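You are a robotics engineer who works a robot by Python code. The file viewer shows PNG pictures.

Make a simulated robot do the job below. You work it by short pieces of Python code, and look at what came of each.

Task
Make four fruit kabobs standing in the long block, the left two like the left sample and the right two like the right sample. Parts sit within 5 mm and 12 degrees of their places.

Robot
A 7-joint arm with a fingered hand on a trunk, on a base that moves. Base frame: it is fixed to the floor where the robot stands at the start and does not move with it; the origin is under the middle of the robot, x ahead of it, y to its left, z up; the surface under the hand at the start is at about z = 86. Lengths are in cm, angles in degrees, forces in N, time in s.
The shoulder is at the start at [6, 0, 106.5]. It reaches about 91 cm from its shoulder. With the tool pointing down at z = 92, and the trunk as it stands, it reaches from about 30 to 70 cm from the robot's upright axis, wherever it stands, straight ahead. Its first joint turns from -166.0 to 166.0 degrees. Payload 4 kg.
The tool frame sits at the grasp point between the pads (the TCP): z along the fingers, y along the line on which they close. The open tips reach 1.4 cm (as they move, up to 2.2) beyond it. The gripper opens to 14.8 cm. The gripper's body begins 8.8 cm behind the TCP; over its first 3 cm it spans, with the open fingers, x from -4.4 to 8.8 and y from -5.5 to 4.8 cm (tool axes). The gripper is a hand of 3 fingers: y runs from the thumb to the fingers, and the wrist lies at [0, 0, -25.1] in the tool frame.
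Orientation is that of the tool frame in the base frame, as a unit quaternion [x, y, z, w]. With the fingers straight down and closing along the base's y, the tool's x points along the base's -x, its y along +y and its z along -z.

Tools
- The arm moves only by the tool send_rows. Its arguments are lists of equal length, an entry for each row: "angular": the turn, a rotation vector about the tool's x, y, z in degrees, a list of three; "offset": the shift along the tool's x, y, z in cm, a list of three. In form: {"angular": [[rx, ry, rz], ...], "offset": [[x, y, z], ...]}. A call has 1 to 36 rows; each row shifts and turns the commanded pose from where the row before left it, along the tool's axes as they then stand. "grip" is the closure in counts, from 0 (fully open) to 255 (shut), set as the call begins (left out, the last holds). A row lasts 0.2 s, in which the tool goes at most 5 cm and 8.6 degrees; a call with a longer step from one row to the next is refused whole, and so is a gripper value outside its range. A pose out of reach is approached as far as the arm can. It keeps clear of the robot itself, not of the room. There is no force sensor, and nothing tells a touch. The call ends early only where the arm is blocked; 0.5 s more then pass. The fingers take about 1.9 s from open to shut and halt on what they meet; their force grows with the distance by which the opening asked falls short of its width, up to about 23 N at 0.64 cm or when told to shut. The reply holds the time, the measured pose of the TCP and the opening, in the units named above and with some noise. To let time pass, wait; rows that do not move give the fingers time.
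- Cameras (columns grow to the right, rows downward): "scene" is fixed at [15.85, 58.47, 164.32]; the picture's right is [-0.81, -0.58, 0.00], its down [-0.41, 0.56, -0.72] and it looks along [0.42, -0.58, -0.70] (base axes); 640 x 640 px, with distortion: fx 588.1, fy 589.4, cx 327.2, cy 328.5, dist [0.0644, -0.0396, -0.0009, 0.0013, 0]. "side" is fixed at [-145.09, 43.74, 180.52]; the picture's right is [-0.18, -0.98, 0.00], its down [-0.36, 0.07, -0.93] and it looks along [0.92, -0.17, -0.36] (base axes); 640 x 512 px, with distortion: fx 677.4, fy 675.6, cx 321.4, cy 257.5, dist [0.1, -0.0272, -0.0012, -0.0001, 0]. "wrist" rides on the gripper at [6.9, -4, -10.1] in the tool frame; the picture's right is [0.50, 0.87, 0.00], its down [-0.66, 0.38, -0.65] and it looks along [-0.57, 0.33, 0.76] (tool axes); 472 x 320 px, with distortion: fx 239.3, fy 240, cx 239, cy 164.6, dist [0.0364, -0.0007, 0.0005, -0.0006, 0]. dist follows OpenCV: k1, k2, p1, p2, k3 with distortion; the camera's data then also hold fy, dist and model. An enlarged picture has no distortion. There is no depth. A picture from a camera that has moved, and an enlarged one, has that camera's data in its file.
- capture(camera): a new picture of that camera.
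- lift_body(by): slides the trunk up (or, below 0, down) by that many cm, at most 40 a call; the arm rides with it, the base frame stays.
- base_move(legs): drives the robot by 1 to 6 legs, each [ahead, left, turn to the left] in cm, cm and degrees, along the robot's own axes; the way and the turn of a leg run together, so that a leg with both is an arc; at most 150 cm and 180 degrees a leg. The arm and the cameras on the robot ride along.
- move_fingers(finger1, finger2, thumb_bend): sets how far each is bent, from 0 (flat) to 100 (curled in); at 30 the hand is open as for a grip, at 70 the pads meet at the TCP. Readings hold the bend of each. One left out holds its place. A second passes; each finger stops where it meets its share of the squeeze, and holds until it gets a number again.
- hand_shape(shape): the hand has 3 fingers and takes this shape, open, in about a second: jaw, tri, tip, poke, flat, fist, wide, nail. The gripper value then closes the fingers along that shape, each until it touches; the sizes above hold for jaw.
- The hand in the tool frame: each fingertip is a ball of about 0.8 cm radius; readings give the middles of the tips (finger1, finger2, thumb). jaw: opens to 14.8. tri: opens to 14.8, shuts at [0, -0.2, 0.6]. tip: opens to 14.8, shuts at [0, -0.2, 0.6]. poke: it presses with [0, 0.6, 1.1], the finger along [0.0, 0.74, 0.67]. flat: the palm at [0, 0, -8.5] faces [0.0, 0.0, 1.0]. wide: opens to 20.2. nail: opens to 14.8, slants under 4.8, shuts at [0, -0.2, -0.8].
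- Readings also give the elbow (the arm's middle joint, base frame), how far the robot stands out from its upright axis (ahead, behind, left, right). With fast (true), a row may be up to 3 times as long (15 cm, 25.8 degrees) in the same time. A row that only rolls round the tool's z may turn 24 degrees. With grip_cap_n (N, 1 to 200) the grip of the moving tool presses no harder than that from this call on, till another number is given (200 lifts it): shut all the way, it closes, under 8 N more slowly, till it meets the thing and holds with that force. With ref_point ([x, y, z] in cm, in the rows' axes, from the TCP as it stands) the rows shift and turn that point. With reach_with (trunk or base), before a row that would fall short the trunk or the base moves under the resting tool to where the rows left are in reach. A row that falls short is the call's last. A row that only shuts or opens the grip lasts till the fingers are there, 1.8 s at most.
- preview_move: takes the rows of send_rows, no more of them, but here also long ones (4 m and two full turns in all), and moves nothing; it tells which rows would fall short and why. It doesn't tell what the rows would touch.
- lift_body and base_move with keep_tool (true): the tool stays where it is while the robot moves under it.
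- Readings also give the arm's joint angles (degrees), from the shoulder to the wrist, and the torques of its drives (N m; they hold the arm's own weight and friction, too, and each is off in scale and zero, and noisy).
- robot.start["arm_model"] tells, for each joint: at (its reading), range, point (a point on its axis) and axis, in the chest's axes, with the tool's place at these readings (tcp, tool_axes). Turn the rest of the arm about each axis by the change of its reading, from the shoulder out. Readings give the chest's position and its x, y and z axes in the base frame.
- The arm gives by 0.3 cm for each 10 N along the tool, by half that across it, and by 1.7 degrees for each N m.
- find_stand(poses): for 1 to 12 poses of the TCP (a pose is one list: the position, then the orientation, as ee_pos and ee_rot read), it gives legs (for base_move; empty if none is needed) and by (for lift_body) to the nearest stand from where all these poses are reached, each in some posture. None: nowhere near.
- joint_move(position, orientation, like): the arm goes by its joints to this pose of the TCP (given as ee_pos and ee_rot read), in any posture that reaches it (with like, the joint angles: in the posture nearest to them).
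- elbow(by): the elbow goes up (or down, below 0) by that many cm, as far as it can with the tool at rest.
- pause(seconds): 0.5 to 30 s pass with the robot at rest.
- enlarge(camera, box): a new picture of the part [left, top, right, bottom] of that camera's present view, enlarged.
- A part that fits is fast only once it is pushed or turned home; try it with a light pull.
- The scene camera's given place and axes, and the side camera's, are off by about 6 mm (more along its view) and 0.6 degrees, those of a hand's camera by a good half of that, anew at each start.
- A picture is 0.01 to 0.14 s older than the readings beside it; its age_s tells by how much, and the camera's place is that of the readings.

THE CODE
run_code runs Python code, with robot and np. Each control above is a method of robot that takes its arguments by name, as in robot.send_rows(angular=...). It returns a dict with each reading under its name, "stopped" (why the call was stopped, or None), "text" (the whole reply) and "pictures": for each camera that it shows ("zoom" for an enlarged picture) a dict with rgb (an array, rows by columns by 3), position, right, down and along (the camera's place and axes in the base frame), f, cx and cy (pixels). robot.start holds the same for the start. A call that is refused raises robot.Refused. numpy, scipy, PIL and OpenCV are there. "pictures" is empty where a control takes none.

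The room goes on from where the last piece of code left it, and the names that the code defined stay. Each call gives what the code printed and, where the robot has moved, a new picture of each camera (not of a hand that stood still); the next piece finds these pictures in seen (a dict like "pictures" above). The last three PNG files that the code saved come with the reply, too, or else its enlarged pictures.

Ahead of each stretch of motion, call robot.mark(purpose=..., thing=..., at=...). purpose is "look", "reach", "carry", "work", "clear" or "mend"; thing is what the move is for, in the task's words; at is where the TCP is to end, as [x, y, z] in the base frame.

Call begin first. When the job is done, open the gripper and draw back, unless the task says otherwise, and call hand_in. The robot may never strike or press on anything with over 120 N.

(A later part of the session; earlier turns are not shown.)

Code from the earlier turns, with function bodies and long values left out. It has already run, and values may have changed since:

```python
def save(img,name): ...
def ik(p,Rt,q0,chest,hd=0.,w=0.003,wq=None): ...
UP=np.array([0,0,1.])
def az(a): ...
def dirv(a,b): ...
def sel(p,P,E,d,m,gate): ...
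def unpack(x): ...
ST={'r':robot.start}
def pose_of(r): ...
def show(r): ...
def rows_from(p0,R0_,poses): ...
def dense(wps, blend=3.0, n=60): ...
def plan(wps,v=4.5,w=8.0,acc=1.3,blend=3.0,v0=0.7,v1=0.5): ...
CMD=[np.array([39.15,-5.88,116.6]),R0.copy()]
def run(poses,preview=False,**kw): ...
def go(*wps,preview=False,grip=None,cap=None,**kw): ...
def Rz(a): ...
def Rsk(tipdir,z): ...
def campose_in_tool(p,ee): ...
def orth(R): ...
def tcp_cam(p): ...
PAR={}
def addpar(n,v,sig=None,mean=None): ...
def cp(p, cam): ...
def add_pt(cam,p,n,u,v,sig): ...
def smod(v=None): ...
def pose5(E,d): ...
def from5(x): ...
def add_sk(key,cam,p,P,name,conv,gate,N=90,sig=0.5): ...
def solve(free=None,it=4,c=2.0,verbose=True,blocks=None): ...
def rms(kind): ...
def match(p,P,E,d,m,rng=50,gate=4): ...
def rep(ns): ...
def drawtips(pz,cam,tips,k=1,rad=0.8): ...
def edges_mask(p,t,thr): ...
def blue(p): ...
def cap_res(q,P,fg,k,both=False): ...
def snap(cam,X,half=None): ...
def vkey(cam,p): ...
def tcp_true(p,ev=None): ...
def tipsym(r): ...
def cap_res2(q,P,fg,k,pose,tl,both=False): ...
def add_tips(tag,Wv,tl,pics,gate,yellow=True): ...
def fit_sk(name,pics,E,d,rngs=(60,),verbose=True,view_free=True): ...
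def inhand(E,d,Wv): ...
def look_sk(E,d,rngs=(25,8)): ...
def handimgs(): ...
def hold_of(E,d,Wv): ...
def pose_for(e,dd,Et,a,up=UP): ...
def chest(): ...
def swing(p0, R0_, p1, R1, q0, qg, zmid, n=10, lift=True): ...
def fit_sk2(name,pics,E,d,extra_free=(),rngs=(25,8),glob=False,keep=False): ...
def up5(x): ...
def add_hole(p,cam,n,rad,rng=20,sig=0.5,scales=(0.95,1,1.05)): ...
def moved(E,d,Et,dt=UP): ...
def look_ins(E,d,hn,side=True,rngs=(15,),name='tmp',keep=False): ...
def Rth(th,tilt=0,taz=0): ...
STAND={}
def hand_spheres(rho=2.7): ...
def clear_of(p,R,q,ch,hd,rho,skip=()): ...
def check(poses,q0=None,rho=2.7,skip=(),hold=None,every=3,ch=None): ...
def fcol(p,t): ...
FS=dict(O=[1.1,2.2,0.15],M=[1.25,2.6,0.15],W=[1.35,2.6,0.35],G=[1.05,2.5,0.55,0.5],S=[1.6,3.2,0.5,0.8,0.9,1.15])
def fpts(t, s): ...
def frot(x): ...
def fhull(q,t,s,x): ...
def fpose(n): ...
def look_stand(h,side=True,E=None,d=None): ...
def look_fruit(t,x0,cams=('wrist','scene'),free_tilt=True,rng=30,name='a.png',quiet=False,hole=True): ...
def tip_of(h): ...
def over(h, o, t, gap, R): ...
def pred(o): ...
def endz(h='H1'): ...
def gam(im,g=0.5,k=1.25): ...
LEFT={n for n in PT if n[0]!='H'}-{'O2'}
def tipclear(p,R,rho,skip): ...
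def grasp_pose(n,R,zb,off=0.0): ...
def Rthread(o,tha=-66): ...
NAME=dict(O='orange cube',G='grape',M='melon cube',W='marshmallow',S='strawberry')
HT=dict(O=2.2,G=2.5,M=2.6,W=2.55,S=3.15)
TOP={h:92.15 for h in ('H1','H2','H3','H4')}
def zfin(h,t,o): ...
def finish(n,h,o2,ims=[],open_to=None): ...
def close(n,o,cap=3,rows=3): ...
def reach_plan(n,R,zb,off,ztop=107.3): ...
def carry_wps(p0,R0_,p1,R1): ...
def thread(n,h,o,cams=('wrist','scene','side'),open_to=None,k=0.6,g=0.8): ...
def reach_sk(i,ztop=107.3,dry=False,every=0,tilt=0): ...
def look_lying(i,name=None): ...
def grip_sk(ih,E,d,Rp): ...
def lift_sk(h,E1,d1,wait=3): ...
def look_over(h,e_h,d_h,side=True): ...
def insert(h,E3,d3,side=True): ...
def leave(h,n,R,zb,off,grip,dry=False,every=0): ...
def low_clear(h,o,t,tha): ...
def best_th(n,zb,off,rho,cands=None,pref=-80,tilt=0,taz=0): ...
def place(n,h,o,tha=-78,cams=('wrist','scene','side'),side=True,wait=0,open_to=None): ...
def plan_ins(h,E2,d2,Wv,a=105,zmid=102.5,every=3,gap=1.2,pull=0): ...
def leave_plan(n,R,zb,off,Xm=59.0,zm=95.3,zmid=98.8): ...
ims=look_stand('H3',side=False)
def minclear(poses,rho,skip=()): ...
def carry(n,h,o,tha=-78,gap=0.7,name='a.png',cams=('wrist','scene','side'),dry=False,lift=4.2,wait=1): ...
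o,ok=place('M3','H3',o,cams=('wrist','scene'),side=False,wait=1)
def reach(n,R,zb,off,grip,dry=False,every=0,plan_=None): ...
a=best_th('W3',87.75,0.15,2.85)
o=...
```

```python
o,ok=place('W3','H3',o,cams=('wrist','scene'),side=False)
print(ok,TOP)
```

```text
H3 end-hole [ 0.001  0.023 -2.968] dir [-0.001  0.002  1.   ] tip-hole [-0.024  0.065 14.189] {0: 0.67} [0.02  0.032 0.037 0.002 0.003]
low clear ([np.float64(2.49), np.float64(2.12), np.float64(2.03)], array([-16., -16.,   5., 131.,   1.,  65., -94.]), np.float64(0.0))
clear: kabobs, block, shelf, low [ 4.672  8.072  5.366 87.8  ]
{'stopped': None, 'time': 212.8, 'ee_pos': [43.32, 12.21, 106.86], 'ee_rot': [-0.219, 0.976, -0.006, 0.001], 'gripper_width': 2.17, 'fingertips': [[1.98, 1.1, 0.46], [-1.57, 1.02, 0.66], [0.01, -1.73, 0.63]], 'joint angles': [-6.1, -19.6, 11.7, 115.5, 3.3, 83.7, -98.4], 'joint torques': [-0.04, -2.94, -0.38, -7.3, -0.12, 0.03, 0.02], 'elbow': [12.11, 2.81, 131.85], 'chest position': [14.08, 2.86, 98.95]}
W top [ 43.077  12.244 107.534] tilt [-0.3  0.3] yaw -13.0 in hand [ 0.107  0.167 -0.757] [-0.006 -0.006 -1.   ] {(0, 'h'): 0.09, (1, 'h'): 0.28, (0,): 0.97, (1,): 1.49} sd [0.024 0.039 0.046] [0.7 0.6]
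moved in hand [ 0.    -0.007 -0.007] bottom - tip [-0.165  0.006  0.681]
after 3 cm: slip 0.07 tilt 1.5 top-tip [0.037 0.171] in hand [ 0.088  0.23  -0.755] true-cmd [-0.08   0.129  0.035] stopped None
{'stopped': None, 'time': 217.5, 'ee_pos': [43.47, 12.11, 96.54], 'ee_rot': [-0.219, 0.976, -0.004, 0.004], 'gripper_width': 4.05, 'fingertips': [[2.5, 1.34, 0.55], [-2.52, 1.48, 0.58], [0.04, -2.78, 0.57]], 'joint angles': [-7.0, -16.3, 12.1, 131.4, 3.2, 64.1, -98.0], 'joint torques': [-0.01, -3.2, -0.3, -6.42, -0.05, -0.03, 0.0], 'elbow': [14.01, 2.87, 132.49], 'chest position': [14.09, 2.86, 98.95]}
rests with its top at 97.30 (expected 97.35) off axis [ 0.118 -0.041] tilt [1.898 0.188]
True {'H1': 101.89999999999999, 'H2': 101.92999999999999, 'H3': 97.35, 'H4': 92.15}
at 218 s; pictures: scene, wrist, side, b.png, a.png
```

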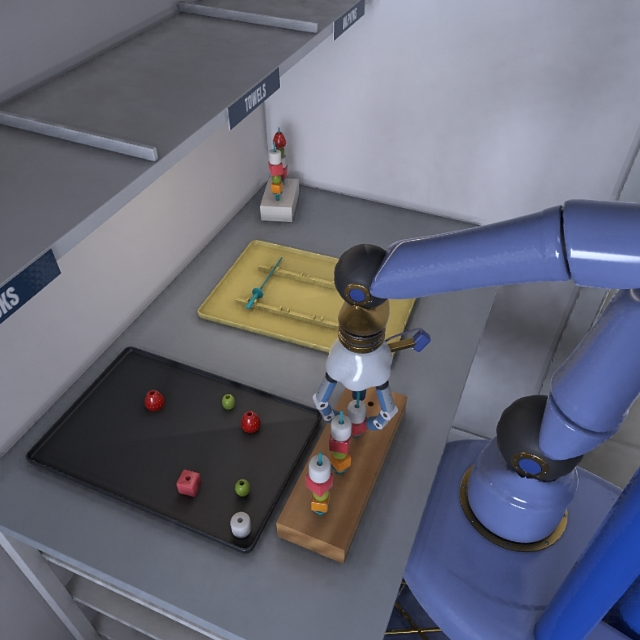

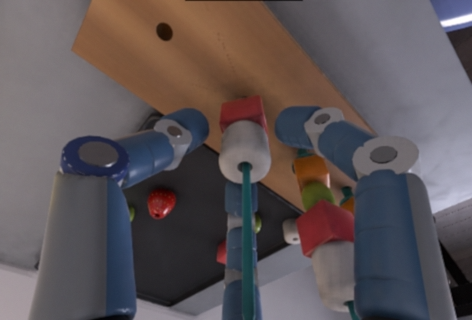

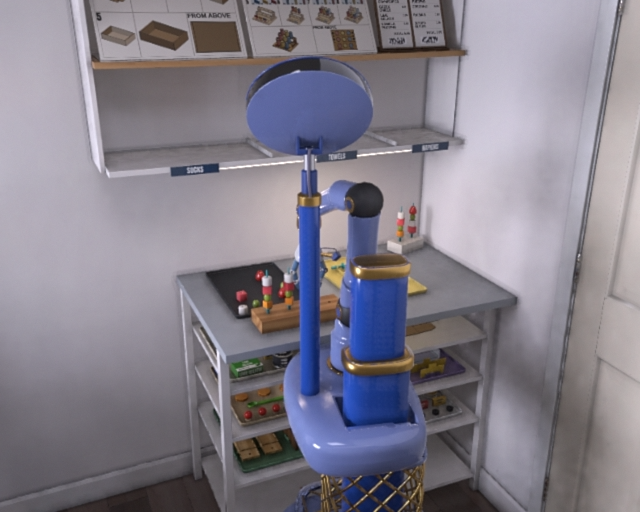

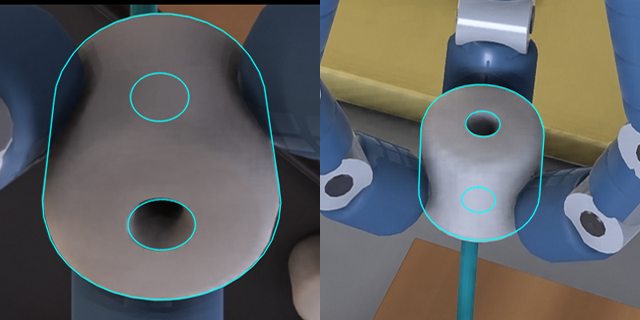

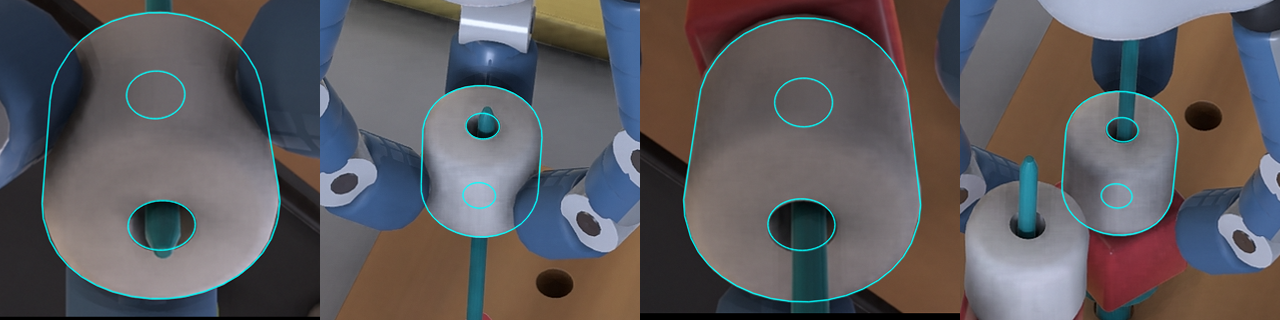

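```python
import inspect
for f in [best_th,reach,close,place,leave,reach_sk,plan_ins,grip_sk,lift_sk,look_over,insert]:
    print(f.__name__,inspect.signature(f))
print(LEFT)
print({k:np.round(v,2) for k,v in PAR.items()})
print(HT,FS,STAND)
a=best_th('G3',87.68,0.15,2.5); print(a)
```

```text
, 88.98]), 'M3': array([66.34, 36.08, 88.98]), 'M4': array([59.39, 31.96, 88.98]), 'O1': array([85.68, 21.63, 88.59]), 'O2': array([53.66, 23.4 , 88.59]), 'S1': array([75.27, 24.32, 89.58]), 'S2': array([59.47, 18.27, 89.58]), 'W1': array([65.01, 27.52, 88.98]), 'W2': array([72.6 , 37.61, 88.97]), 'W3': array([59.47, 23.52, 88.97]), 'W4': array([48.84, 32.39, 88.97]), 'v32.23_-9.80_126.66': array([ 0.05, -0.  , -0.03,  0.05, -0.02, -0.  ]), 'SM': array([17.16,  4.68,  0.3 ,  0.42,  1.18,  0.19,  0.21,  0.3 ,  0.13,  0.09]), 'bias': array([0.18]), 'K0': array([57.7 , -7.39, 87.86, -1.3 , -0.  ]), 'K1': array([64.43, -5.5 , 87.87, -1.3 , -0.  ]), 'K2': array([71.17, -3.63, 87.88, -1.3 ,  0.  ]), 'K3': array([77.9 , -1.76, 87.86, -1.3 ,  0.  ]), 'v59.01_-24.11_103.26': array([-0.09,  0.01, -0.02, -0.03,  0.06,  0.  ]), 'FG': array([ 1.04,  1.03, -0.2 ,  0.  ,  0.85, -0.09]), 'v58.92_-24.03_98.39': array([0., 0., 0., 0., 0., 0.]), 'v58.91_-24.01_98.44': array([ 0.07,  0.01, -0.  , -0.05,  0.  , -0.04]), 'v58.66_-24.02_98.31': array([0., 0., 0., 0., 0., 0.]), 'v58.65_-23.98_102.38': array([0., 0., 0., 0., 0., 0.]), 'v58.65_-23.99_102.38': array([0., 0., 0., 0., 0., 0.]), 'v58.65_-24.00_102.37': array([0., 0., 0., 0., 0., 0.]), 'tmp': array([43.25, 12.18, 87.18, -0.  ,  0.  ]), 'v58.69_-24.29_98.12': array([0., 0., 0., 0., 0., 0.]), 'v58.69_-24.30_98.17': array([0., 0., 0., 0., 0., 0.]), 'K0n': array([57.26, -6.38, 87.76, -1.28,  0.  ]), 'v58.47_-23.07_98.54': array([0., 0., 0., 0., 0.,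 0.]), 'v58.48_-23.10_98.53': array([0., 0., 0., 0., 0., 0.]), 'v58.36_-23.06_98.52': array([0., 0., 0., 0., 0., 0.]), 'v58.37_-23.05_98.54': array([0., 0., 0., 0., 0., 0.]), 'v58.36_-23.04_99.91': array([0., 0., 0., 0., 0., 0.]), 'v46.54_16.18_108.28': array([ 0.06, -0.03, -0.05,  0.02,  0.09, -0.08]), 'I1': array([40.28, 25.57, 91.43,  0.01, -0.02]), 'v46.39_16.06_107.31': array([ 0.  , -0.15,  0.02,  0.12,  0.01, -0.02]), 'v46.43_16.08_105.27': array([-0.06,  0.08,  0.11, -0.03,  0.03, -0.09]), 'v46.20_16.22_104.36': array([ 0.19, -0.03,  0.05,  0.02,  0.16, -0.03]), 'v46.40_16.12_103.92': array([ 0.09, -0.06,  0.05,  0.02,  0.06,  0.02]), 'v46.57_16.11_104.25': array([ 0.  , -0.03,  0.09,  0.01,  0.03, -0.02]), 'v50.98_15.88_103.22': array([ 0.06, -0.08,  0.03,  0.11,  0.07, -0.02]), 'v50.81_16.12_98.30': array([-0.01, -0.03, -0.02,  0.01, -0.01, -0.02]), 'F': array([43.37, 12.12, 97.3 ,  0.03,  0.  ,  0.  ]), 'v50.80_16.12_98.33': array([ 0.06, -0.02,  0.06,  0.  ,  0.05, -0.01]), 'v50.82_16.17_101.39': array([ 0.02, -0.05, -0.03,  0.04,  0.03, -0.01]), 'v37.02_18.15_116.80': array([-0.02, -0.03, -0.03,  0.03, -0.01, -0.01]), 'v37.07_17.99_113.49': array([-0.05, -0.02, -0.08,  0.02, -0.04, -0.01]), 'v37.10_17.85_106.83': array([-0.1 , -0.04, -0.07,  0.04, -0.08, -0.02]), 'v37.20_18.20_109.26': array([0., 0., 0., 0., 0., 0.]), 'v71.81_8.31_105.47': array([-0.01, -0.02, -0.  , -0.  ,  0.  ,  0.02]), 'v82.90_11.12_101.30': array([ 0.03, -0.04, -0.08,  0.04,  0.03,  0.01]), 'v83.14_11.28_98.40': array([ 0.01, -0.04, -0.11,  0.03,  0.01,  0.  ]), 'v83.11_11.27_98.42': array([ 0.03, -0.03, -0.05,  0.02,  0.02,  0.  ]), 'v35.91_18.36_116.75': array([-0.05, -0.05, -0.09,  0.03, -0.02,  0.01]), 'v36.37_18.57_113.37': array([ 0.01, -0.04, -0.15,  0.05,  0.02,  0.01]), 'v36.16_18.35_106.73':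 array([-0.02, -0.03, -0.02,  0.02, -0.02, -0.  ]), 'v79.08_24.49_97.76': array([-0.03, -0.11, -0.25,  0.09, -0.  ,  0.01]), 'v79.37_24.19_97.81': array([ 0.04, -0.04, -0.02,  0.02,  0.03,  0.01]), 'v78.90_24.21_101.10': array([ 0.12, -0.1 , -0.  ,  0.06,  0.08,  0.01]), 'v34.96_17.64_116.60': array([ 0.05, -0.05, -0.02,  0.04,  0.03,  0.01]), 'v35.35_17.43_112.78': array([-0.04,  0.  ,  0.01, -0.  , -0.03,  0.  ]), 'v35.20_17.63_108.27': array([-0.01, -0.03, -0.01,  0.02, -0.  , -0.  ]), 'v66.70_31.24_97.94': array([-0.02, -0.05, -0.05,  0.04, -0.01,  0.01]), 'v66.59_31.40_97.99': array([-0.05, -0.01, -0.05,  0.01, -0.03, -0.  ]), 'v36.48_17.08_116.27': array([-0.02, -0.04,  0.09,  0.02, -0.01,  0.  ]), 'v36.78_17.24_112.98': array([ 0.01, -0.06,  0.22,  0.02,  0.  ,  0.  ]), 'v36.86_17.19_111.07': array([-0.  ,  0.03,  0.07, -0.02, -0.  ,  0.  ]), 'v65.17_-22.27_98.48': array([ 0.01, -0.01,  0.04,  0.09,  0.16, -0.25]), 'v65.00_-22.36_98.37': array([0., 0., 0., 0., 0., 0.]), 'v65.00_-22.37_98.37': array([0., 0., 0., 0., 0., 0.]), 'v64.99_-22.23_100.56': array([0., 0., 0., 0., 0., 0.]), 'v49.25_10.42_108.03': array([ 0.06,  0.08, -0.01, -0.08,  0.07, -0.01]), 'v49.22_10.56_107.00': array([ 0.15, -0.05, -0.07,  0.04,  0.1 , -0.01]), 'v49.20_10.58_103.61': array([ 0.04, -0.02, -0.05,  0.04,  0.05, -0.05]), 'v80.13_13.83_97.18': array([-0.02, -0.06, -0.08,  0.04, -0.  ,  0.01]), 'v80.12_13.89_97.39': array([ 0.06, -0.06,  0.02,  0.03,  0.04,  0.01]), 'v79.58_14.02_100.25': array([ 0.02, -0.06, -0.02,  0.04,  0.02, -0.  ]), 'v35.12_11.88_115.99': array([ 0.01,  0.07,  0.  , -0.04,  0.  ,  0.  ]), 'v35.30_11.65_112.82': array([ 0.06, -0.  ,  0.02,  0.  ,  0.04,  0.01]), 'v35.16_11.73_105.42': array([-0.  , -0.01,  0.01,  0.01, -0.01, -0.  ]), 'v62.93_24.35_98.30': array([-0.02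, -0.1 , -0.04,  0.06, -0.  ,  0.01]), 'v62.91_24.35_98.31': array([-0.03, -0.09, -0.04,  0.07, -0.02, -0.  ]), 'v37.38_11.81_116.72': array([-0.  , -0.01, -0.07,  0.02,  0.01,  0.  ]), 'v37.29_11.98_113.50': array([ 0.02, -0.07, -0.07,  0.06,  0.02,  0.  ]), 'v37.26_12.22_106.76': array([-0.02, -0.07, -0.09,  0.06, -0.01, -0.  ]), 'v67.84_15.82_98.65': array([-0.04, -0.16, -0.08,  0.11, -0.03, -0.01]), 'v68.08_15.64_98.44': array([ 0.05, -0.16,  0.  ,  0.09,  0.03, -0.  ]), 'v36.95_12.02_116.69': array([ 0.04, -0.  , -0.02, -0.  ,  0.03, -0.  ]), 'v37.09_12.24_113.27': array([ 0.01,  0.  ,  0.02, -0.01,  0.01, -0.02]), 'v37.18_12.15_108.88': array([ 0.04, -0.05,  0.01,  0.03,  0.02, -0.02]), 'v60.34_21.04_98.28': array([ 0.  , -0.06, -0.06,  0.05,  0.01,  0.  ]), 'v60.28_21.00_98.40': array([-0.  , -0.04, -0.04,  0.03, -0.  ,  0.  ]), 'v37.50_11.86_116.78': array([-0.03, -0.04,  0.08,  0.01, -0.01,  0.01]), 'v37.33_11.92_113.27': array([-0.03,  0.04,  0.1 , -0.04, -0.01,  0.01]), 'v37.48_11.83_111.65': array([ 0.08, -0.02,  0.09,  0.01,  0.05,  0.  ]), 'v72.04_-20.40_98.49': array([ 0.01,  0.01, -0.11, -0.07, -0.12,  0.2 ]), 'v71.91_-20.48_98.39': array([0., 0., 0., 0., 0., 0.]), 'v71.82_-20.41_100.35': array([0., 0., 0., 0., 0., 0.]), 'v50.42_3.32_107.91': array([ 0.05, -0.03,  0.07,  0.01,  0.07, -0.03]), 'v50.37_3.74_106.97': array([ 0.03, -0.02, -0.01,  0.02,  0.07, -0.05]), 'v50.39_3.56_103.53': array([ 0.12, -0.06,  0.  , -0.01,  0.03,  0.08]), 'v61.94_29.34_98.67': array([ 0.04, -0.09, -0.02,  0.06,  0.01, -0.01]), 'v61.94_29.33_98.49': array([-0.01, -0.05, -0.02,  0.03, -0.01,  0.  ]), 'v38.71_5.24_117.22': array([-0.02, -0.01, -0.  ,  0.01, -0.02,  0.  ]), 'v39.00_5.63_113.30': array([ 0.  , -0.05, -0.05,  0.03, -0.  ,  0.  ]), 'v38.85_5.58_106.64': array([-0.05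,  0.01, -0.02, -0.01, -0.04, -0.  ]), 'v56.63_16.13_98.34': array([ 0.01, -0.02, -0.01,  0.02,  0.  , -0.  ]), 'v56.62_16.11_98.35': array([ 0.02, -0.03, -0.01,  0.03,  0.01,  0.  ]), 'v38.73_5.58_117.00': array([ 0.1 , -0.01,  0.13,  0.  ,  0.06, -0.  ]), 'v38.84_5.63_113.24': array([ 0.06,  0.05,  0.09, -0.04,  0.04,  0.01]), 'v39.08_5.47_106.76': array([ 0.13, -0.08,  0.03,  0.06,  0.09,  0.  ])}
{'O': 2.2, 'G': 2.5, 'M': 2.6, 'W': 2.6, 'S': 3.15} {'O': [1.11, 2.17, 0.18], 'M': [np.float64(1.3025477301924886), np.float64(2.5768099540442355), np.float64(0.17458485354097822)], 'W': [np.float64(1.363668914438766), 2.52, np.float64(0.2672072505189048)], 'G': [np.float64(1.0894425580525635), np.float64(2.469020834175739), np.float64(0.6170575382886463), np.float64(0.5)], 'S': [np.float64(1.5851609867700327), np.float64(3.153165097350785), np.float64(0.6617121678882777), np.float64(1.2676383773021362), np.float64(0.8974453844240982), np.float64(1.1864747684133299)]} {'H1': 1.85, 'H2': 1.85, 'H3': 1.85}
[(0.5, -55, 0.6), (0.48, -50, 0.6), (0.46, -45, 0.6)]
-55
at 218 s; pictures: none, as the robot has not moved
```

```python
print(LEFT)
o=reach('G3',Rth(a),87.68,0.15,194)
if o is not None:
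    o=close('G3',o)
```

```text
{'S2', 'M4', 'W4', 'S1', 'G4', 'G3'}
tips clear [(0.4, 'S2'), (0.43, 'floor'), (0.43, 'floor')] clear: kabobs, block, shelf, low [ 2.04  10.132  5.082 86.76 ]
{'stopped': None, 'time': 220.5, 'ee_pos': [65.19, 17.33, 88.15], 'ee_rot': [-0.409, 0.913, 0.001, -0.002], 'gripper_width': 3.39, 'fingertips': [[2.22, 1.31, 0.6], [-2.18, 1.28, 0.58], [-0.05, -2.51, 0.62]], 'joint angles': [-9.3, 26.7, 10.9, 96.0, -5.8, 58.1, -116.0], 'joint torques': [0.12, -14.13, 0.8, -5.9, -0.08, -0.1, 0.04], 'elbow': [38.12, 6.66, 127.37], 'chest position': [14.1, 2.86, 98.95]}
G top [65.127 17.364 88.85 ] tilt [ 0. -0.] yaw 0.0 in hand [-0.077  0.113 -0.55 ] [ 0.003  0.002 -1.   ] {(0, 'h'): 0.72, (1, 'h'): 0.14, (0,): 0.87, (1,): 1.05} sd [0.033 0.027 0.05 ] [0.1 0.1]
true-target [-0.045 -0.052  0.041] fruit-known [ 0.036 -0.018 -0.026]
{'stopped': None, 'time': 222.0, 'ee_pos': [65.19, 17.34, 88.17], 'ee_rot': [-0.409, 0.913, 0.0, -0.001], 'gripper_width': 1.53, 'fingertips': [[1.61, 0.9, 0.58], [-1.52, 0.89, 0.57], [-0.07, -1.45, 0.58]], 'joint angles': [-9.3, 26.6, 10.9, 96.1, -5.8, 58.0, -116.0], 'joint torques': [-0.03, -13.78, 0.68, -6.21, -0.03, -0.05, -0.03], 'elbow': [38.03, 6.22, 127.4], 'chest position': [14.1, 2.86, 98.94]}
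G top [64.861 17.449 88.912] tilt [ 0. -1.] yaw 0.0 in hand [ 0.042  0.345 -0.606] [ 0.013  0.014 -1.   ] {(0, 'h'): 0.99, (1, 'h'): 0.12, (0,): 0.89, (1,): 0.84} sd [0.036 0.029 0.05 ] [0.7 0.7]
at 222 s; pictures: scene, wrist, side, b.png, a.png
```

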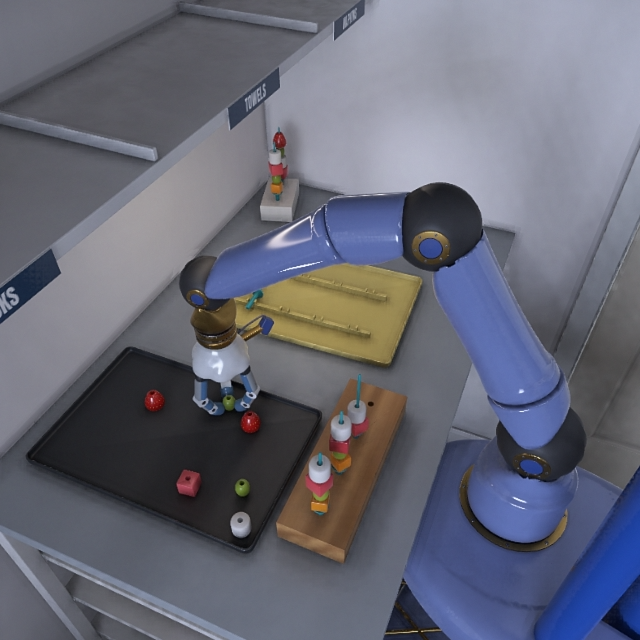

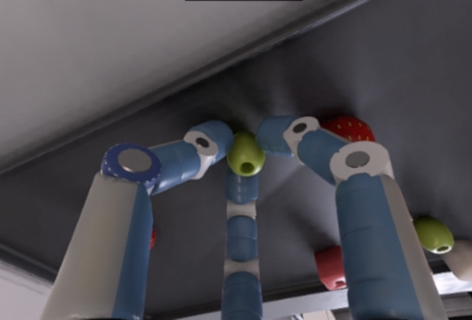

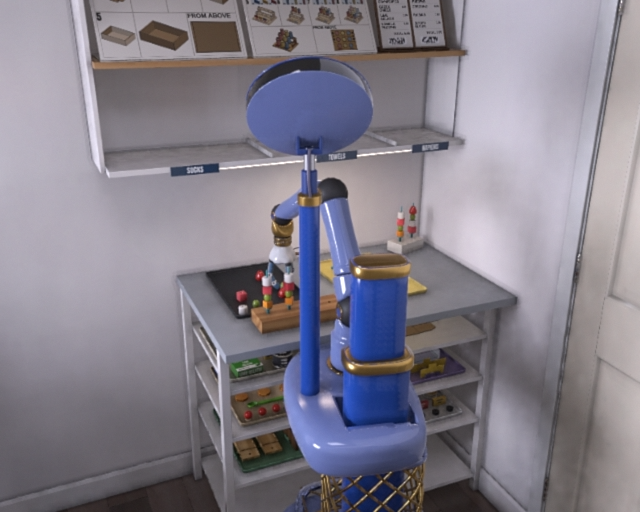

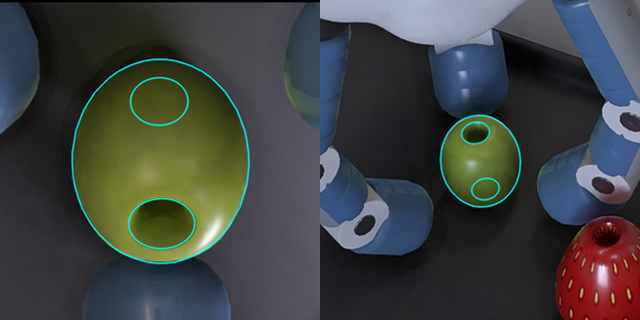

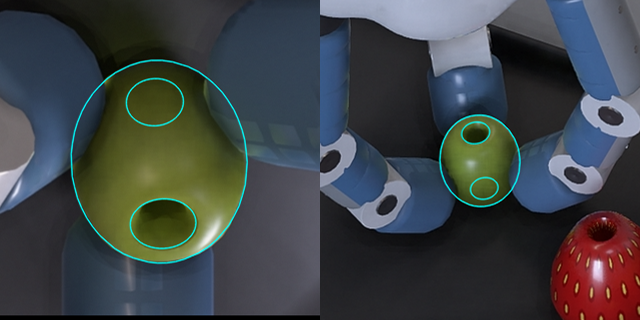

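```python
o,ok=place('G3','H3',o,cams=('wrist','scene'),side=False)
print(ok,TOP)
```

```text
H3 end-hole [-0.     0.01  -2.963] dir [0.001 0.001 1.   ] tip-hole [ 0.019  0.022 14.194] {0: 1.1} [0.021 0.033 0.037 0.002 0.003]
low clear ([np.float64(2.67), np.float64(2.34), np.float64(2.34)], array([-14., -17.,   5., 127.,   2.,  71., -97.]), np.float64(0.0))
clear: kabobs, block, shelf, low [ 4.928 10.22   5.145 87.786]
{'stopped': None, 'time': 224.6, 'ee_pos': [43.35, 11.93, 106.9], 'ee_rot': [-0.217, 0.976, 0.007, -0.007], 'gripper_width': 1.52, 'fingertips': [[1.61, 0.9, 0.58], [-1.43, 0.83, 0.57], [-0.07, -1.45, 0.58]], 'joint angles': [-7.4, -18.8, 9.3, 115.2, 3.8, 84.1, -99.2], 'joint torques': [-0.23, -2.55, 0.01, -7.33, 0.01, -0.03, 0.04], 'elbow': [12.53, 2.25, 131.89], 'chest position': [14.09, 2.86, 98.95]}
G top [ 43.173  12.176 107.413] tilt [ 0.4 -0.8] yaw -23.1 in hand [ 0.044  0.358 -0.632] [ 0.028  0.015 -0.999] {(0, 'h'): 0.59, (1, 'h'): 0.64, (0,): 0.97, (1,): 1.04} sd [0.027 0.04  0.047] [0.6 0.6]
moved in hand [ 0.003  0.013 -0.025] bottom - tip [-0.061  0.013  0.606]
after 3 cm: slip 0.06 tilt 0.6 top-tip [0.084 0.099] in hand [ 0.011  0.377 -0.592] true-cmd [-0.001  0.056  0.001] stopped None
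{'stopped': None, 'time': 228.9, 'ee_pos': [43.57, 11.86, 99.33], 'ee_rot': [-0.217, 0.976, 0.005, -0.011], 'gripper_width': 3.5, 'fingertips': [[2.3, 1.32, 0.59], [-2.32, 1.31, 0.62], [0.03, -2.64, 0.59]], 'joint angles': [-8.0, -16.6, 9.7, 126.8, 3.6, 70.9, -98.9], 'joint torques': [0.13, -3.21, -0.34, -6.73, -0.03, -0.02, -0.02], 'elbow': [13.71, 2.58, 132.33], 'chest position': [14.09, 2.86, 98.95]}
rests with its top at 99.70 (expected 99.85) off axis [ 0.015 -0.062] tilt [-3.292  1.283]
True {'H1': 101.89999999999999, 'H2': 101.92999999999999, 'H3': 99.85, 'H4': 92.15}
at 229 s; pictures: scene, wrist, side, b.png, a.png
```

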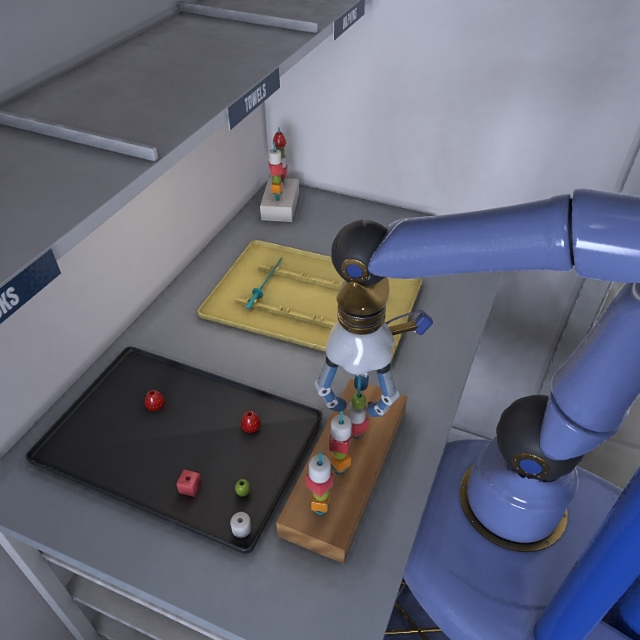

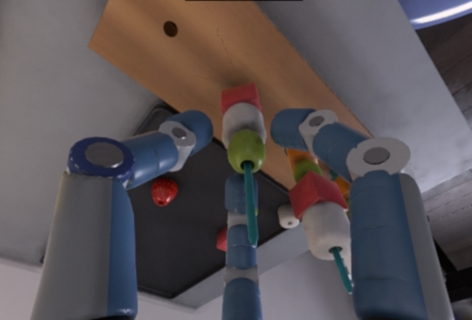

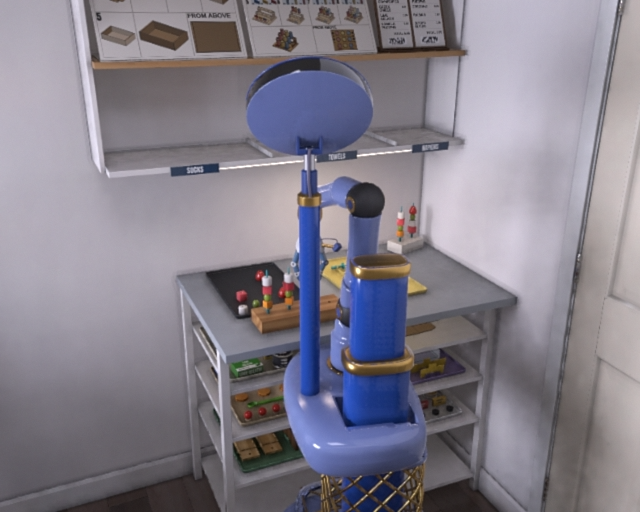

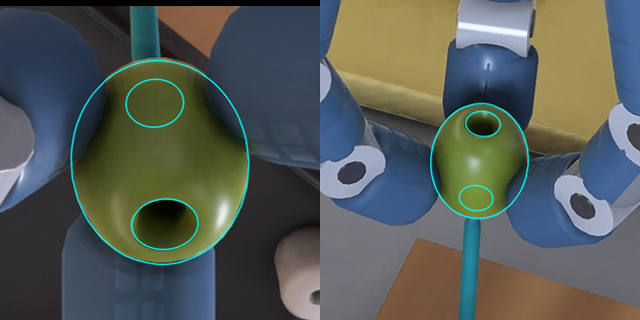

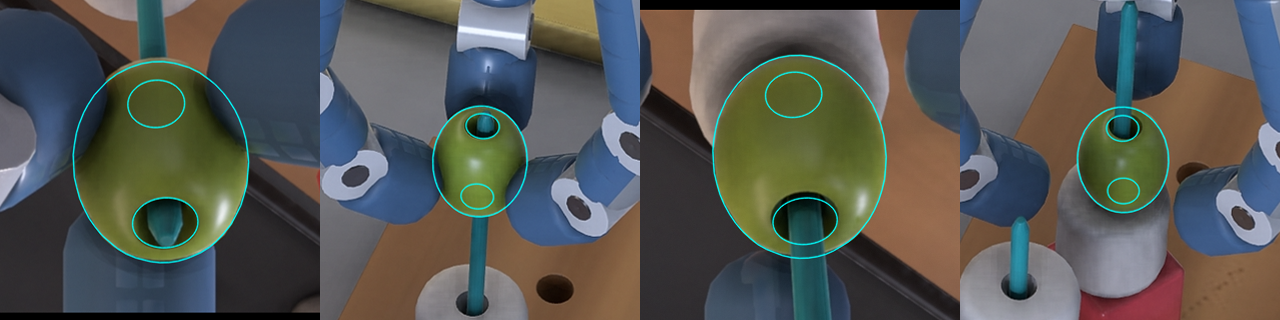

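```python
from PIL import Image
ims=[]
for cam,box in [('scene',[235,115,335,215]),('side',[365,180,445,260]),('scene',[125,372,185,432]),('scene',[220,392,280,452])]:
    z=robot.enlarge(camera=cam,box=box)['pictures']['zoom']['rgb']
    ims.append(np.array(Image.fromarray(z).resize((480,480))))
Image.fromarray(np.vstack([np.hstack(ims[:2]),np.hstack(ims[2:])])).save('a.png')
for n in ['S1','S2']:
    a=best_th(n,87.42,0.15,3.1); print(n,a)
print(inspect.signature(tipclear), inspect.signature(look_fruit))
o_=reach('S1',Rth(-80),87.42,0.15,174,dry=True,every=2)
```

```text
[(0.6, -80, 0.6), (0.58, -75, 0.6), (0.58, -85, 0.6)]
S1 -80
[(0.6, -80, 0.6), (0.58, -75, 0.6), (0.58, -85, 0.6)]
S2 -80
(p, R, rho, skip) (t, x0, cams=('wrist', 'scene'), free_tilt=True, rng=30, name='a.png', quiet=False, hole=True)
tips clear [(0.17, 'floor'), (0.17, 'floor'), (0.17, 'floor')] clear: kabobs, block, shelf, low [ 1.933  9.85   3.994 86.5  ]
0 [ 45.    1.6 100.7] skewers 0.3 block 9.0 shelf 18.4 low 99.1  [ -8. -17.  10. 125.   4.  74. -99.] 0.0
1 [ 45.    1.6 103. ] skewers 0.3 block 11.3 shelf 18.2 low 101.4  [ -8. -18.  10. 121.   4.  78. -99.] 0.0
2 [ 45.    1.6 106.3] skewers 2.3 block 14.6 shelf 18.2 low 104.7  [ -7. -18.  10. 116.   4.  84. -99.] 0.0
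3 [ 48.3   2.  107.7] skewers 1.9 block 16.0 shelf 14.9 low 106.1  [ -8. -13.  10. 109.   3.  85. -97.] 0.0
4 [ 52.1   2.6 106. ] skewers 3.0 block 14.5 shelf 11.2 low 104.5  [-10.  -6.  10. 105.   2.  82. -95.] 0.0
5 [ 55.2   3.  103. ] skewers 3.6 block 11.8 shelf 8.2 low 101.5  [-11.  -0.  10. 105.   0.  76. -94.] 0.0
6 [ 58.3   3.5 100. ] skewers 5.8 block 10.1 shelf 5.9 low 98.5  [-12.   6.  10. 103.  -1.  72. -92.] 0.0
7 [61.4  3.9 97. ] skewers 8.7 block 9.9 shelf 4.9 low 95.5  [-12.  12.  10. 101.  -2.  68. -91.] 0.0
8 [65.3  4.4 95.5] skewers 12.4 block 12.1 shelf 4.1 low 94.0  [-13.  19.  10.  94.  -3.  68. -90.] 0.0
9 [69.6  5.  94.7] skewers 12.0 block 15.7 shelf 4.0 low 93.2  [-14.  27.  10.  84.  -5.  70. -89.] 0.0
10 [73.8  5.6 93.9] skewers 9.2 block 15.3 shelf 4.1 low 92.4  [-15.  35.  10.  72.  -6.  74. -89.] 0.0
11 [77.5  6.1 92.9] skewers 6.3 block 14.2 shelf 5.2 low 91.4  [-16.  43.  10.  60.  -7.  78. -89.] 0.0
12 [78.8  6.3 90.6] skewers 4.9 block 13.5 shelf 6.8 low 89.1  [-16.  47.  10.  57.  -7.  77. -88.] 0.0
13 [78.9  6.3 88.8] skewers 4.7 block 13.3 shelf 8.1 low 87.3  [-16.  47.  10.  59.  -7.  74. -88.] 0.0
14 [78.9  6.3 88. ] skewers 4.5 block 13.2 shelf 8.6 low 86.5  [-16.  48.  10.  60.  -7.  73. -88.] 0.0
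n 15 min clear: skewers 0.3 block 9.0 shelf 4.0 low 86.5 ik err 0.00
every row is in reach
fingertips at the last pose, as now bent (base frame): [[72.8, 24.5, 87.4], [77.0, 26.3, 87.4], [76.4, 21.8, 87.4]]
at 229 s; pictures: scene, wrist, side, a.png
```

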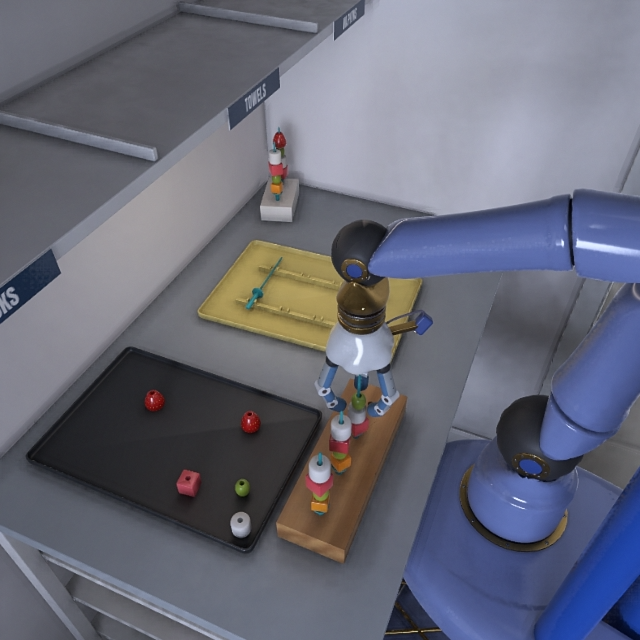

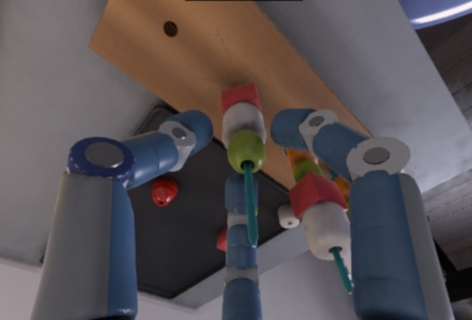

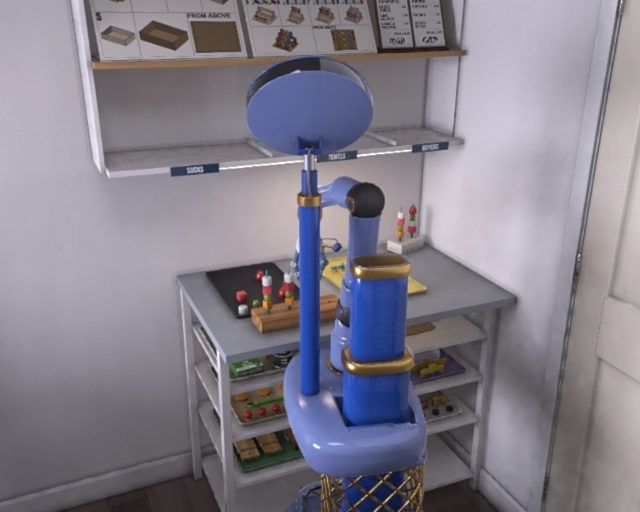

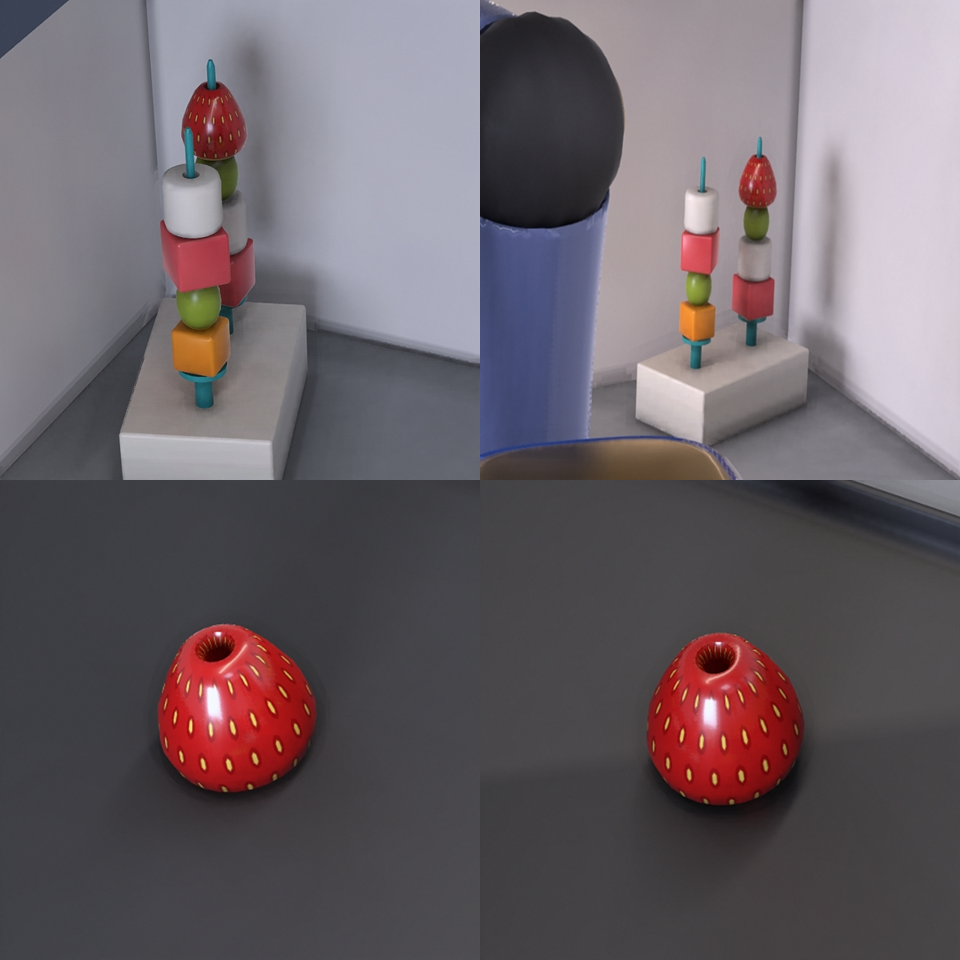

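```python
o=reach('S1',Rth(-80),87.46,0.15,174)
if o is not None:
    print({k:(type(v).__name__) for k,v in o.items()} if isinstance(o,dict) else type(o))
```

```text
tips clear [(0.21, 'floor'), (0.21, 'floor'), (0.21, 'floor')] clear: kabobs, block, shelf, low [ 1.933  9.85   3.978 86.54 ]
{'stopped': None, 'time': 232.4, 'ee_pos': [75.43, 24.45, 88.22], 'ee_rot': [-0.201, 0.98, 0.001, 0.001], 'gripper_width': 4.44, 'fingertips': [[2.71, 1.58, 0.69], [-2.7, 1.46, 0.59], [-0.07, -3.01, 0.62]], 'joint angles': [-14.7, 48.0, 12.9, 59.1, -9.8, 73.7, -86.8], 'joint torques': [-0.51, -18.29, 1.19, -6.92, -0.05, -0.01, 0.02], 'elbow': [46.23, 10.41, 118.59], 'chest position': [14.04, 2.76, 99.0]}
S top [75.263 24.322 89.573] tilt [-0. -0.] yaw -0.0 in hand [ 0.005  0.052 -1.274] [-0.     0.003 -1.   ] {(0, 'h'): 0.62, (1, 'h'): 0.11, (0,): 0.98, (1,): 1.21} sd [0.038 0.022 0.048] [0.1 0.1]
true-target [-0.039  0.099  0.259] fruit-known [-0.004  0.004 -0.009]
{'x': 'ndarray', 'ims': 'list', 'pics': 'list', 'top': 'ndarray', 'ax': 'ndarray', 'R': 'ndarray', 'Wv': 'dict', 'tcp': 'tuple', 'pg': 'ndarray', 'off': 'float'}
at 232 s; pictures: scene, wrist, side, b.png
```

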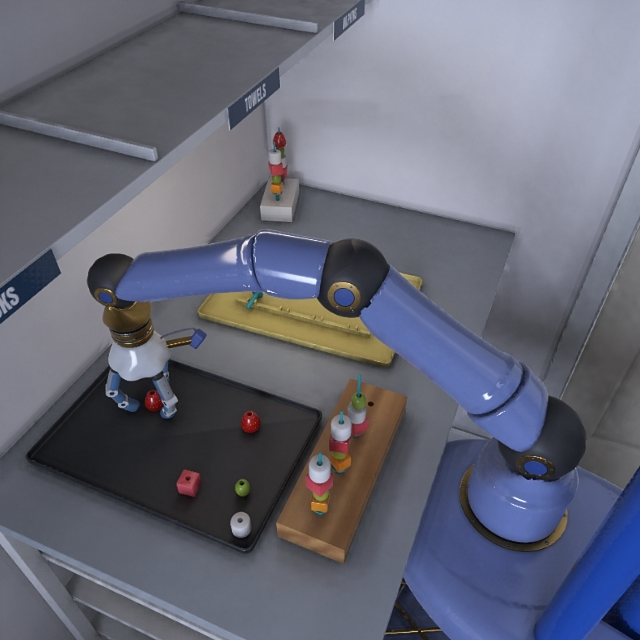

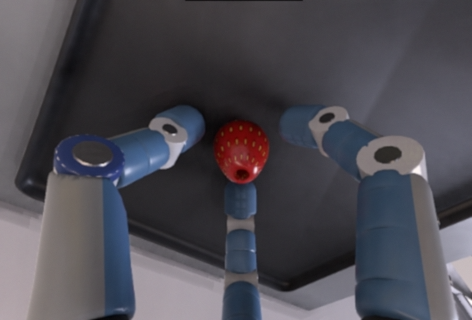

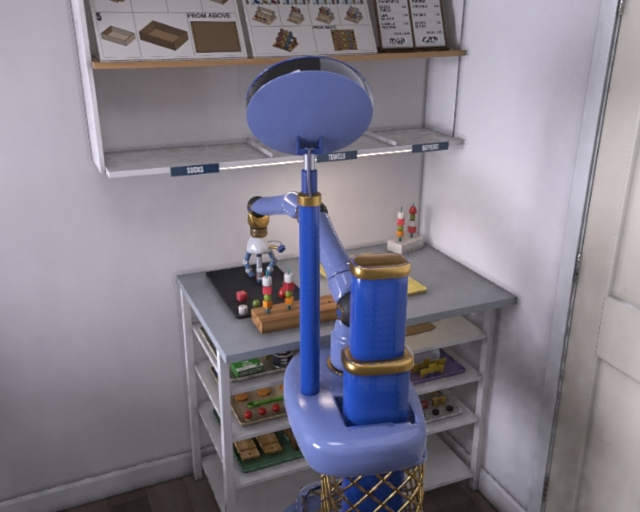

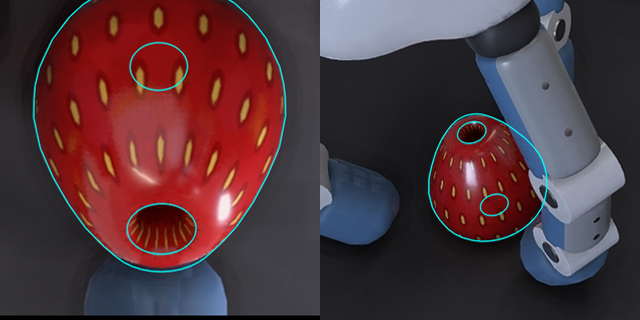

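```python
import dis
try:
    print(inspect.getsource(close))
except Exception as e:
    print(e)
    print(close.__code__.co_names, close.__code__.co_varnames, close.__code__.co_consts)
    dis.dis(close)
print(CMD, o['tcp'][0], o['pg'])
```

```text
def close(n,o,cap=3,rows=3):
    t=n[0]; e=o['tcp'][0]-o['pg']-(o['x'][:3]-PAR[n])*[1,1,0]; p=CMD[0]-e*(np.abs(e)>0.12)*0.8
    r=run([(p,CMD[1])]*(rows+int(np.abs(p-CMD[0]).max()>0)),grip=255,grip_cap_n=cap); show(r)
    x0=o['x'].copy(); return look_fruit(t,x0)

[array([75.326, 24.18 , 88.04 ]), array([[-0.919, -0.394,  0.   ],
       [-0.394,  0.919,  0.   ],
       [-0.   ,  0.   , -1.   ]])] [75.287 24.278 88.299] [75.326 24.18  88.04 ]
at 232 s; pictures: none, as the robot has not moved
```

```python
o=close('S1',o)
print(o['tcp'][0], 'ball height over the strawberry bottom', FS['S'][1]+o['top'][2]-0.6)
```

```text
{'stopped': None, 'time': 233.5, 'ee_pos': [75.37, 24.5, 88.06], 'ee_rot': [-0.201, 0.98, 0.001, 0.001], 'gripper_width': 2.56, 'fingertips': [[1.89, 1.09, 0.64], [-1.87, 1.1, 0.55], [-0.05, -2.01, 0.57]], 'joint angles': [-14.7, 48.1, 12.9, 59.3, -9.9, 73.4, -86.8], 'joint torques': [-0.05, -18.45, 1.09, -6.42, -0.03, -0.04, 0.01], 'elbow': [46.33, 10.6, 118.76], 'chest position': [14.04, 2.77, 99.0]}
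S top [75.198 24.421 89.596] tilt [ 0.6 -0.4] yaw -0.0 in hand [ 0.038  0.132 -1.551] [ 0.01  -0.005 -1.   ] {(0, 'h'): 0.37, (1, 'h'): 0.31, (0,): 1.08, (1,): 1.3} sd [0.041 0.026 0.05 ] [0.4 0.4]
[75.284 24.317 88.045] ball height over the strawberry bottom 1.0021583954869726
at 234 s; pictures: scene, wrist, side, a.png
```

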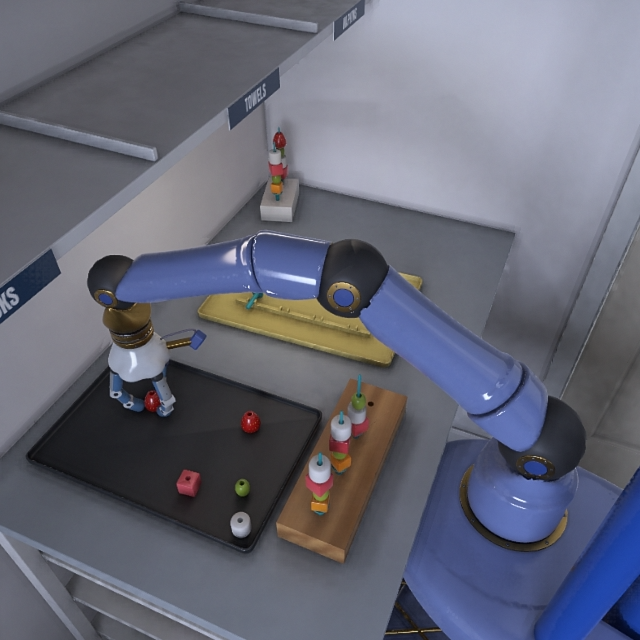

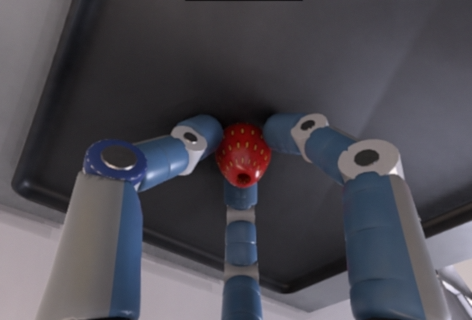

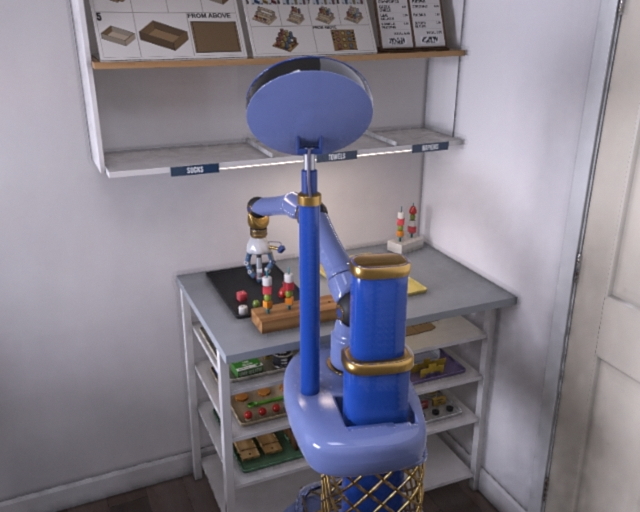

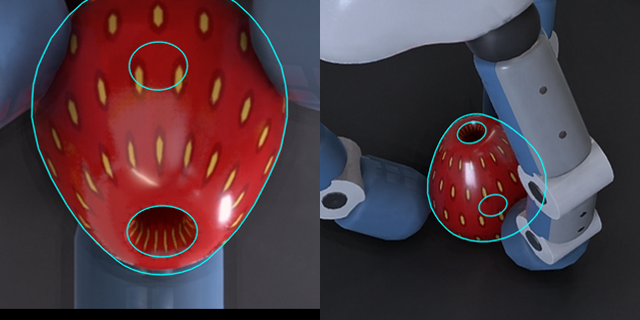

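```python
look_stand('H3',side=False); print('low clear',low_clear('H3',o,'S',-78))
robot.mark(purpose='carry',thing=NAME['S'],at=[43.4,12.0,101.4])
r=run([(CMD[0],CMD[1])]+plan([(CMD[0],CMD[1]),(CMD[0]+UP*2.4,CMD[1])],v0=0.4,v1=0.6)); show(r)
ob=look_fruit('S',pred(o),name='b.png'); print('slip',ob['top']-o['top'])
if np.linalg.norm(ob['top']-o['top'])<0.2:
    o1=carry('S1','H3',ob,tha=-78,name='a.png',cams=('wrist','scene'),wait=0,lift=1.8)
```

```text
H3 end-hole [-0.     0.02  -2.966] dir [-0.002  0.001  1.   ] tip-hole [-0.029  0.041 14.191] {0: 0.94} [0.02  0.032 0.037 0.002 0.003]
low clear ([np.float64(2.44), np.float64(2.07), np.float64(2.23)], array([-16., -18.,   5., 124.,   1.,  74., -95.]), np.float64(0.0))
{'stopped': None, 'time': 234.8, 'ee_pos': [75.31, 24.3, 90.22], 'ee_rot': [-0.201, 0.98, 0.001, 0.001], 'gripper_width': 2.61, 'fingertips': [[1.89, 1.09, 0.64], [-1.96, 1.01, 0.61], [-0.05, -2.01, 0.57]], 'joint angles': [-14.6, 47.2, 13.1, 57.0, -9.7, 76.5, -87.1], 'joint torques': [-0.05, -18.18, 0.98, -6.95, 0.01, -0.02, 0.02], 'elbow': [45.97, 10.5, 118.91], 'chest position': [14.03, 2.76, 99.0]}
S top [75.182 24.268 91.841] tilt [ 1.  -0.1] yaw 0.1 in hand [ 0.065  0.097 -1.588] [ 0.007 -0.012 -1.   ] {(0, 'h'): 0.42, (1, 'h'): 0.51, (0,): 0.99, (1,): 1.33} sd [0.041 0.025 0.048] [0.4 0.4]
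slip [ 0.027 -0.035 -0.037]
clear: kabobs, block, shelf, low [ 4.595 10.345  4.385 89.74 ]
{'stopped': None, 'time': 238.0, 'ee_pos': [43.26, 12.02, 106.52], 'ee_rot': [-0.217, 0.976, -0.003, -0.001], 'gripper_width': 2.51, 'fingertips': [[1.89, 1.09, 0.64], [-1.89, 1.1, 0.5], [-0.05, -2.01, 0.57]], 'joint angles': [-5.1, -19.4, 12.1, 116.1, 3.7, 83.1, -98.8], 'joint torques': [0.16, -2.25, -0.41, -7.13, -0.1, 0.02, 0.0], 'elbow': [12.19, 2.76, 131.69], 'chest position': [14.03, 2.76, 99.0]}
S top [ 43.095  12.212 107.931] tilt [-2.1 -0.9] yaw 2.2 in hand [ 0.074  0.256 -1.55 ] [ 0.004  0.036 -0.999] {(0, 'h'): 0.34, (1, 'h'): 0.97, (0,): 1.23, (1,): 1.9} sd [0.026 0.041 0.047] [0.5 0.4]
moved in hand [0.009 0.158 0.038] bottom - tip [-0.077 -0.102  0.446]
at 238 s; pictures: scene, wrist, side, b.png, a.png
```

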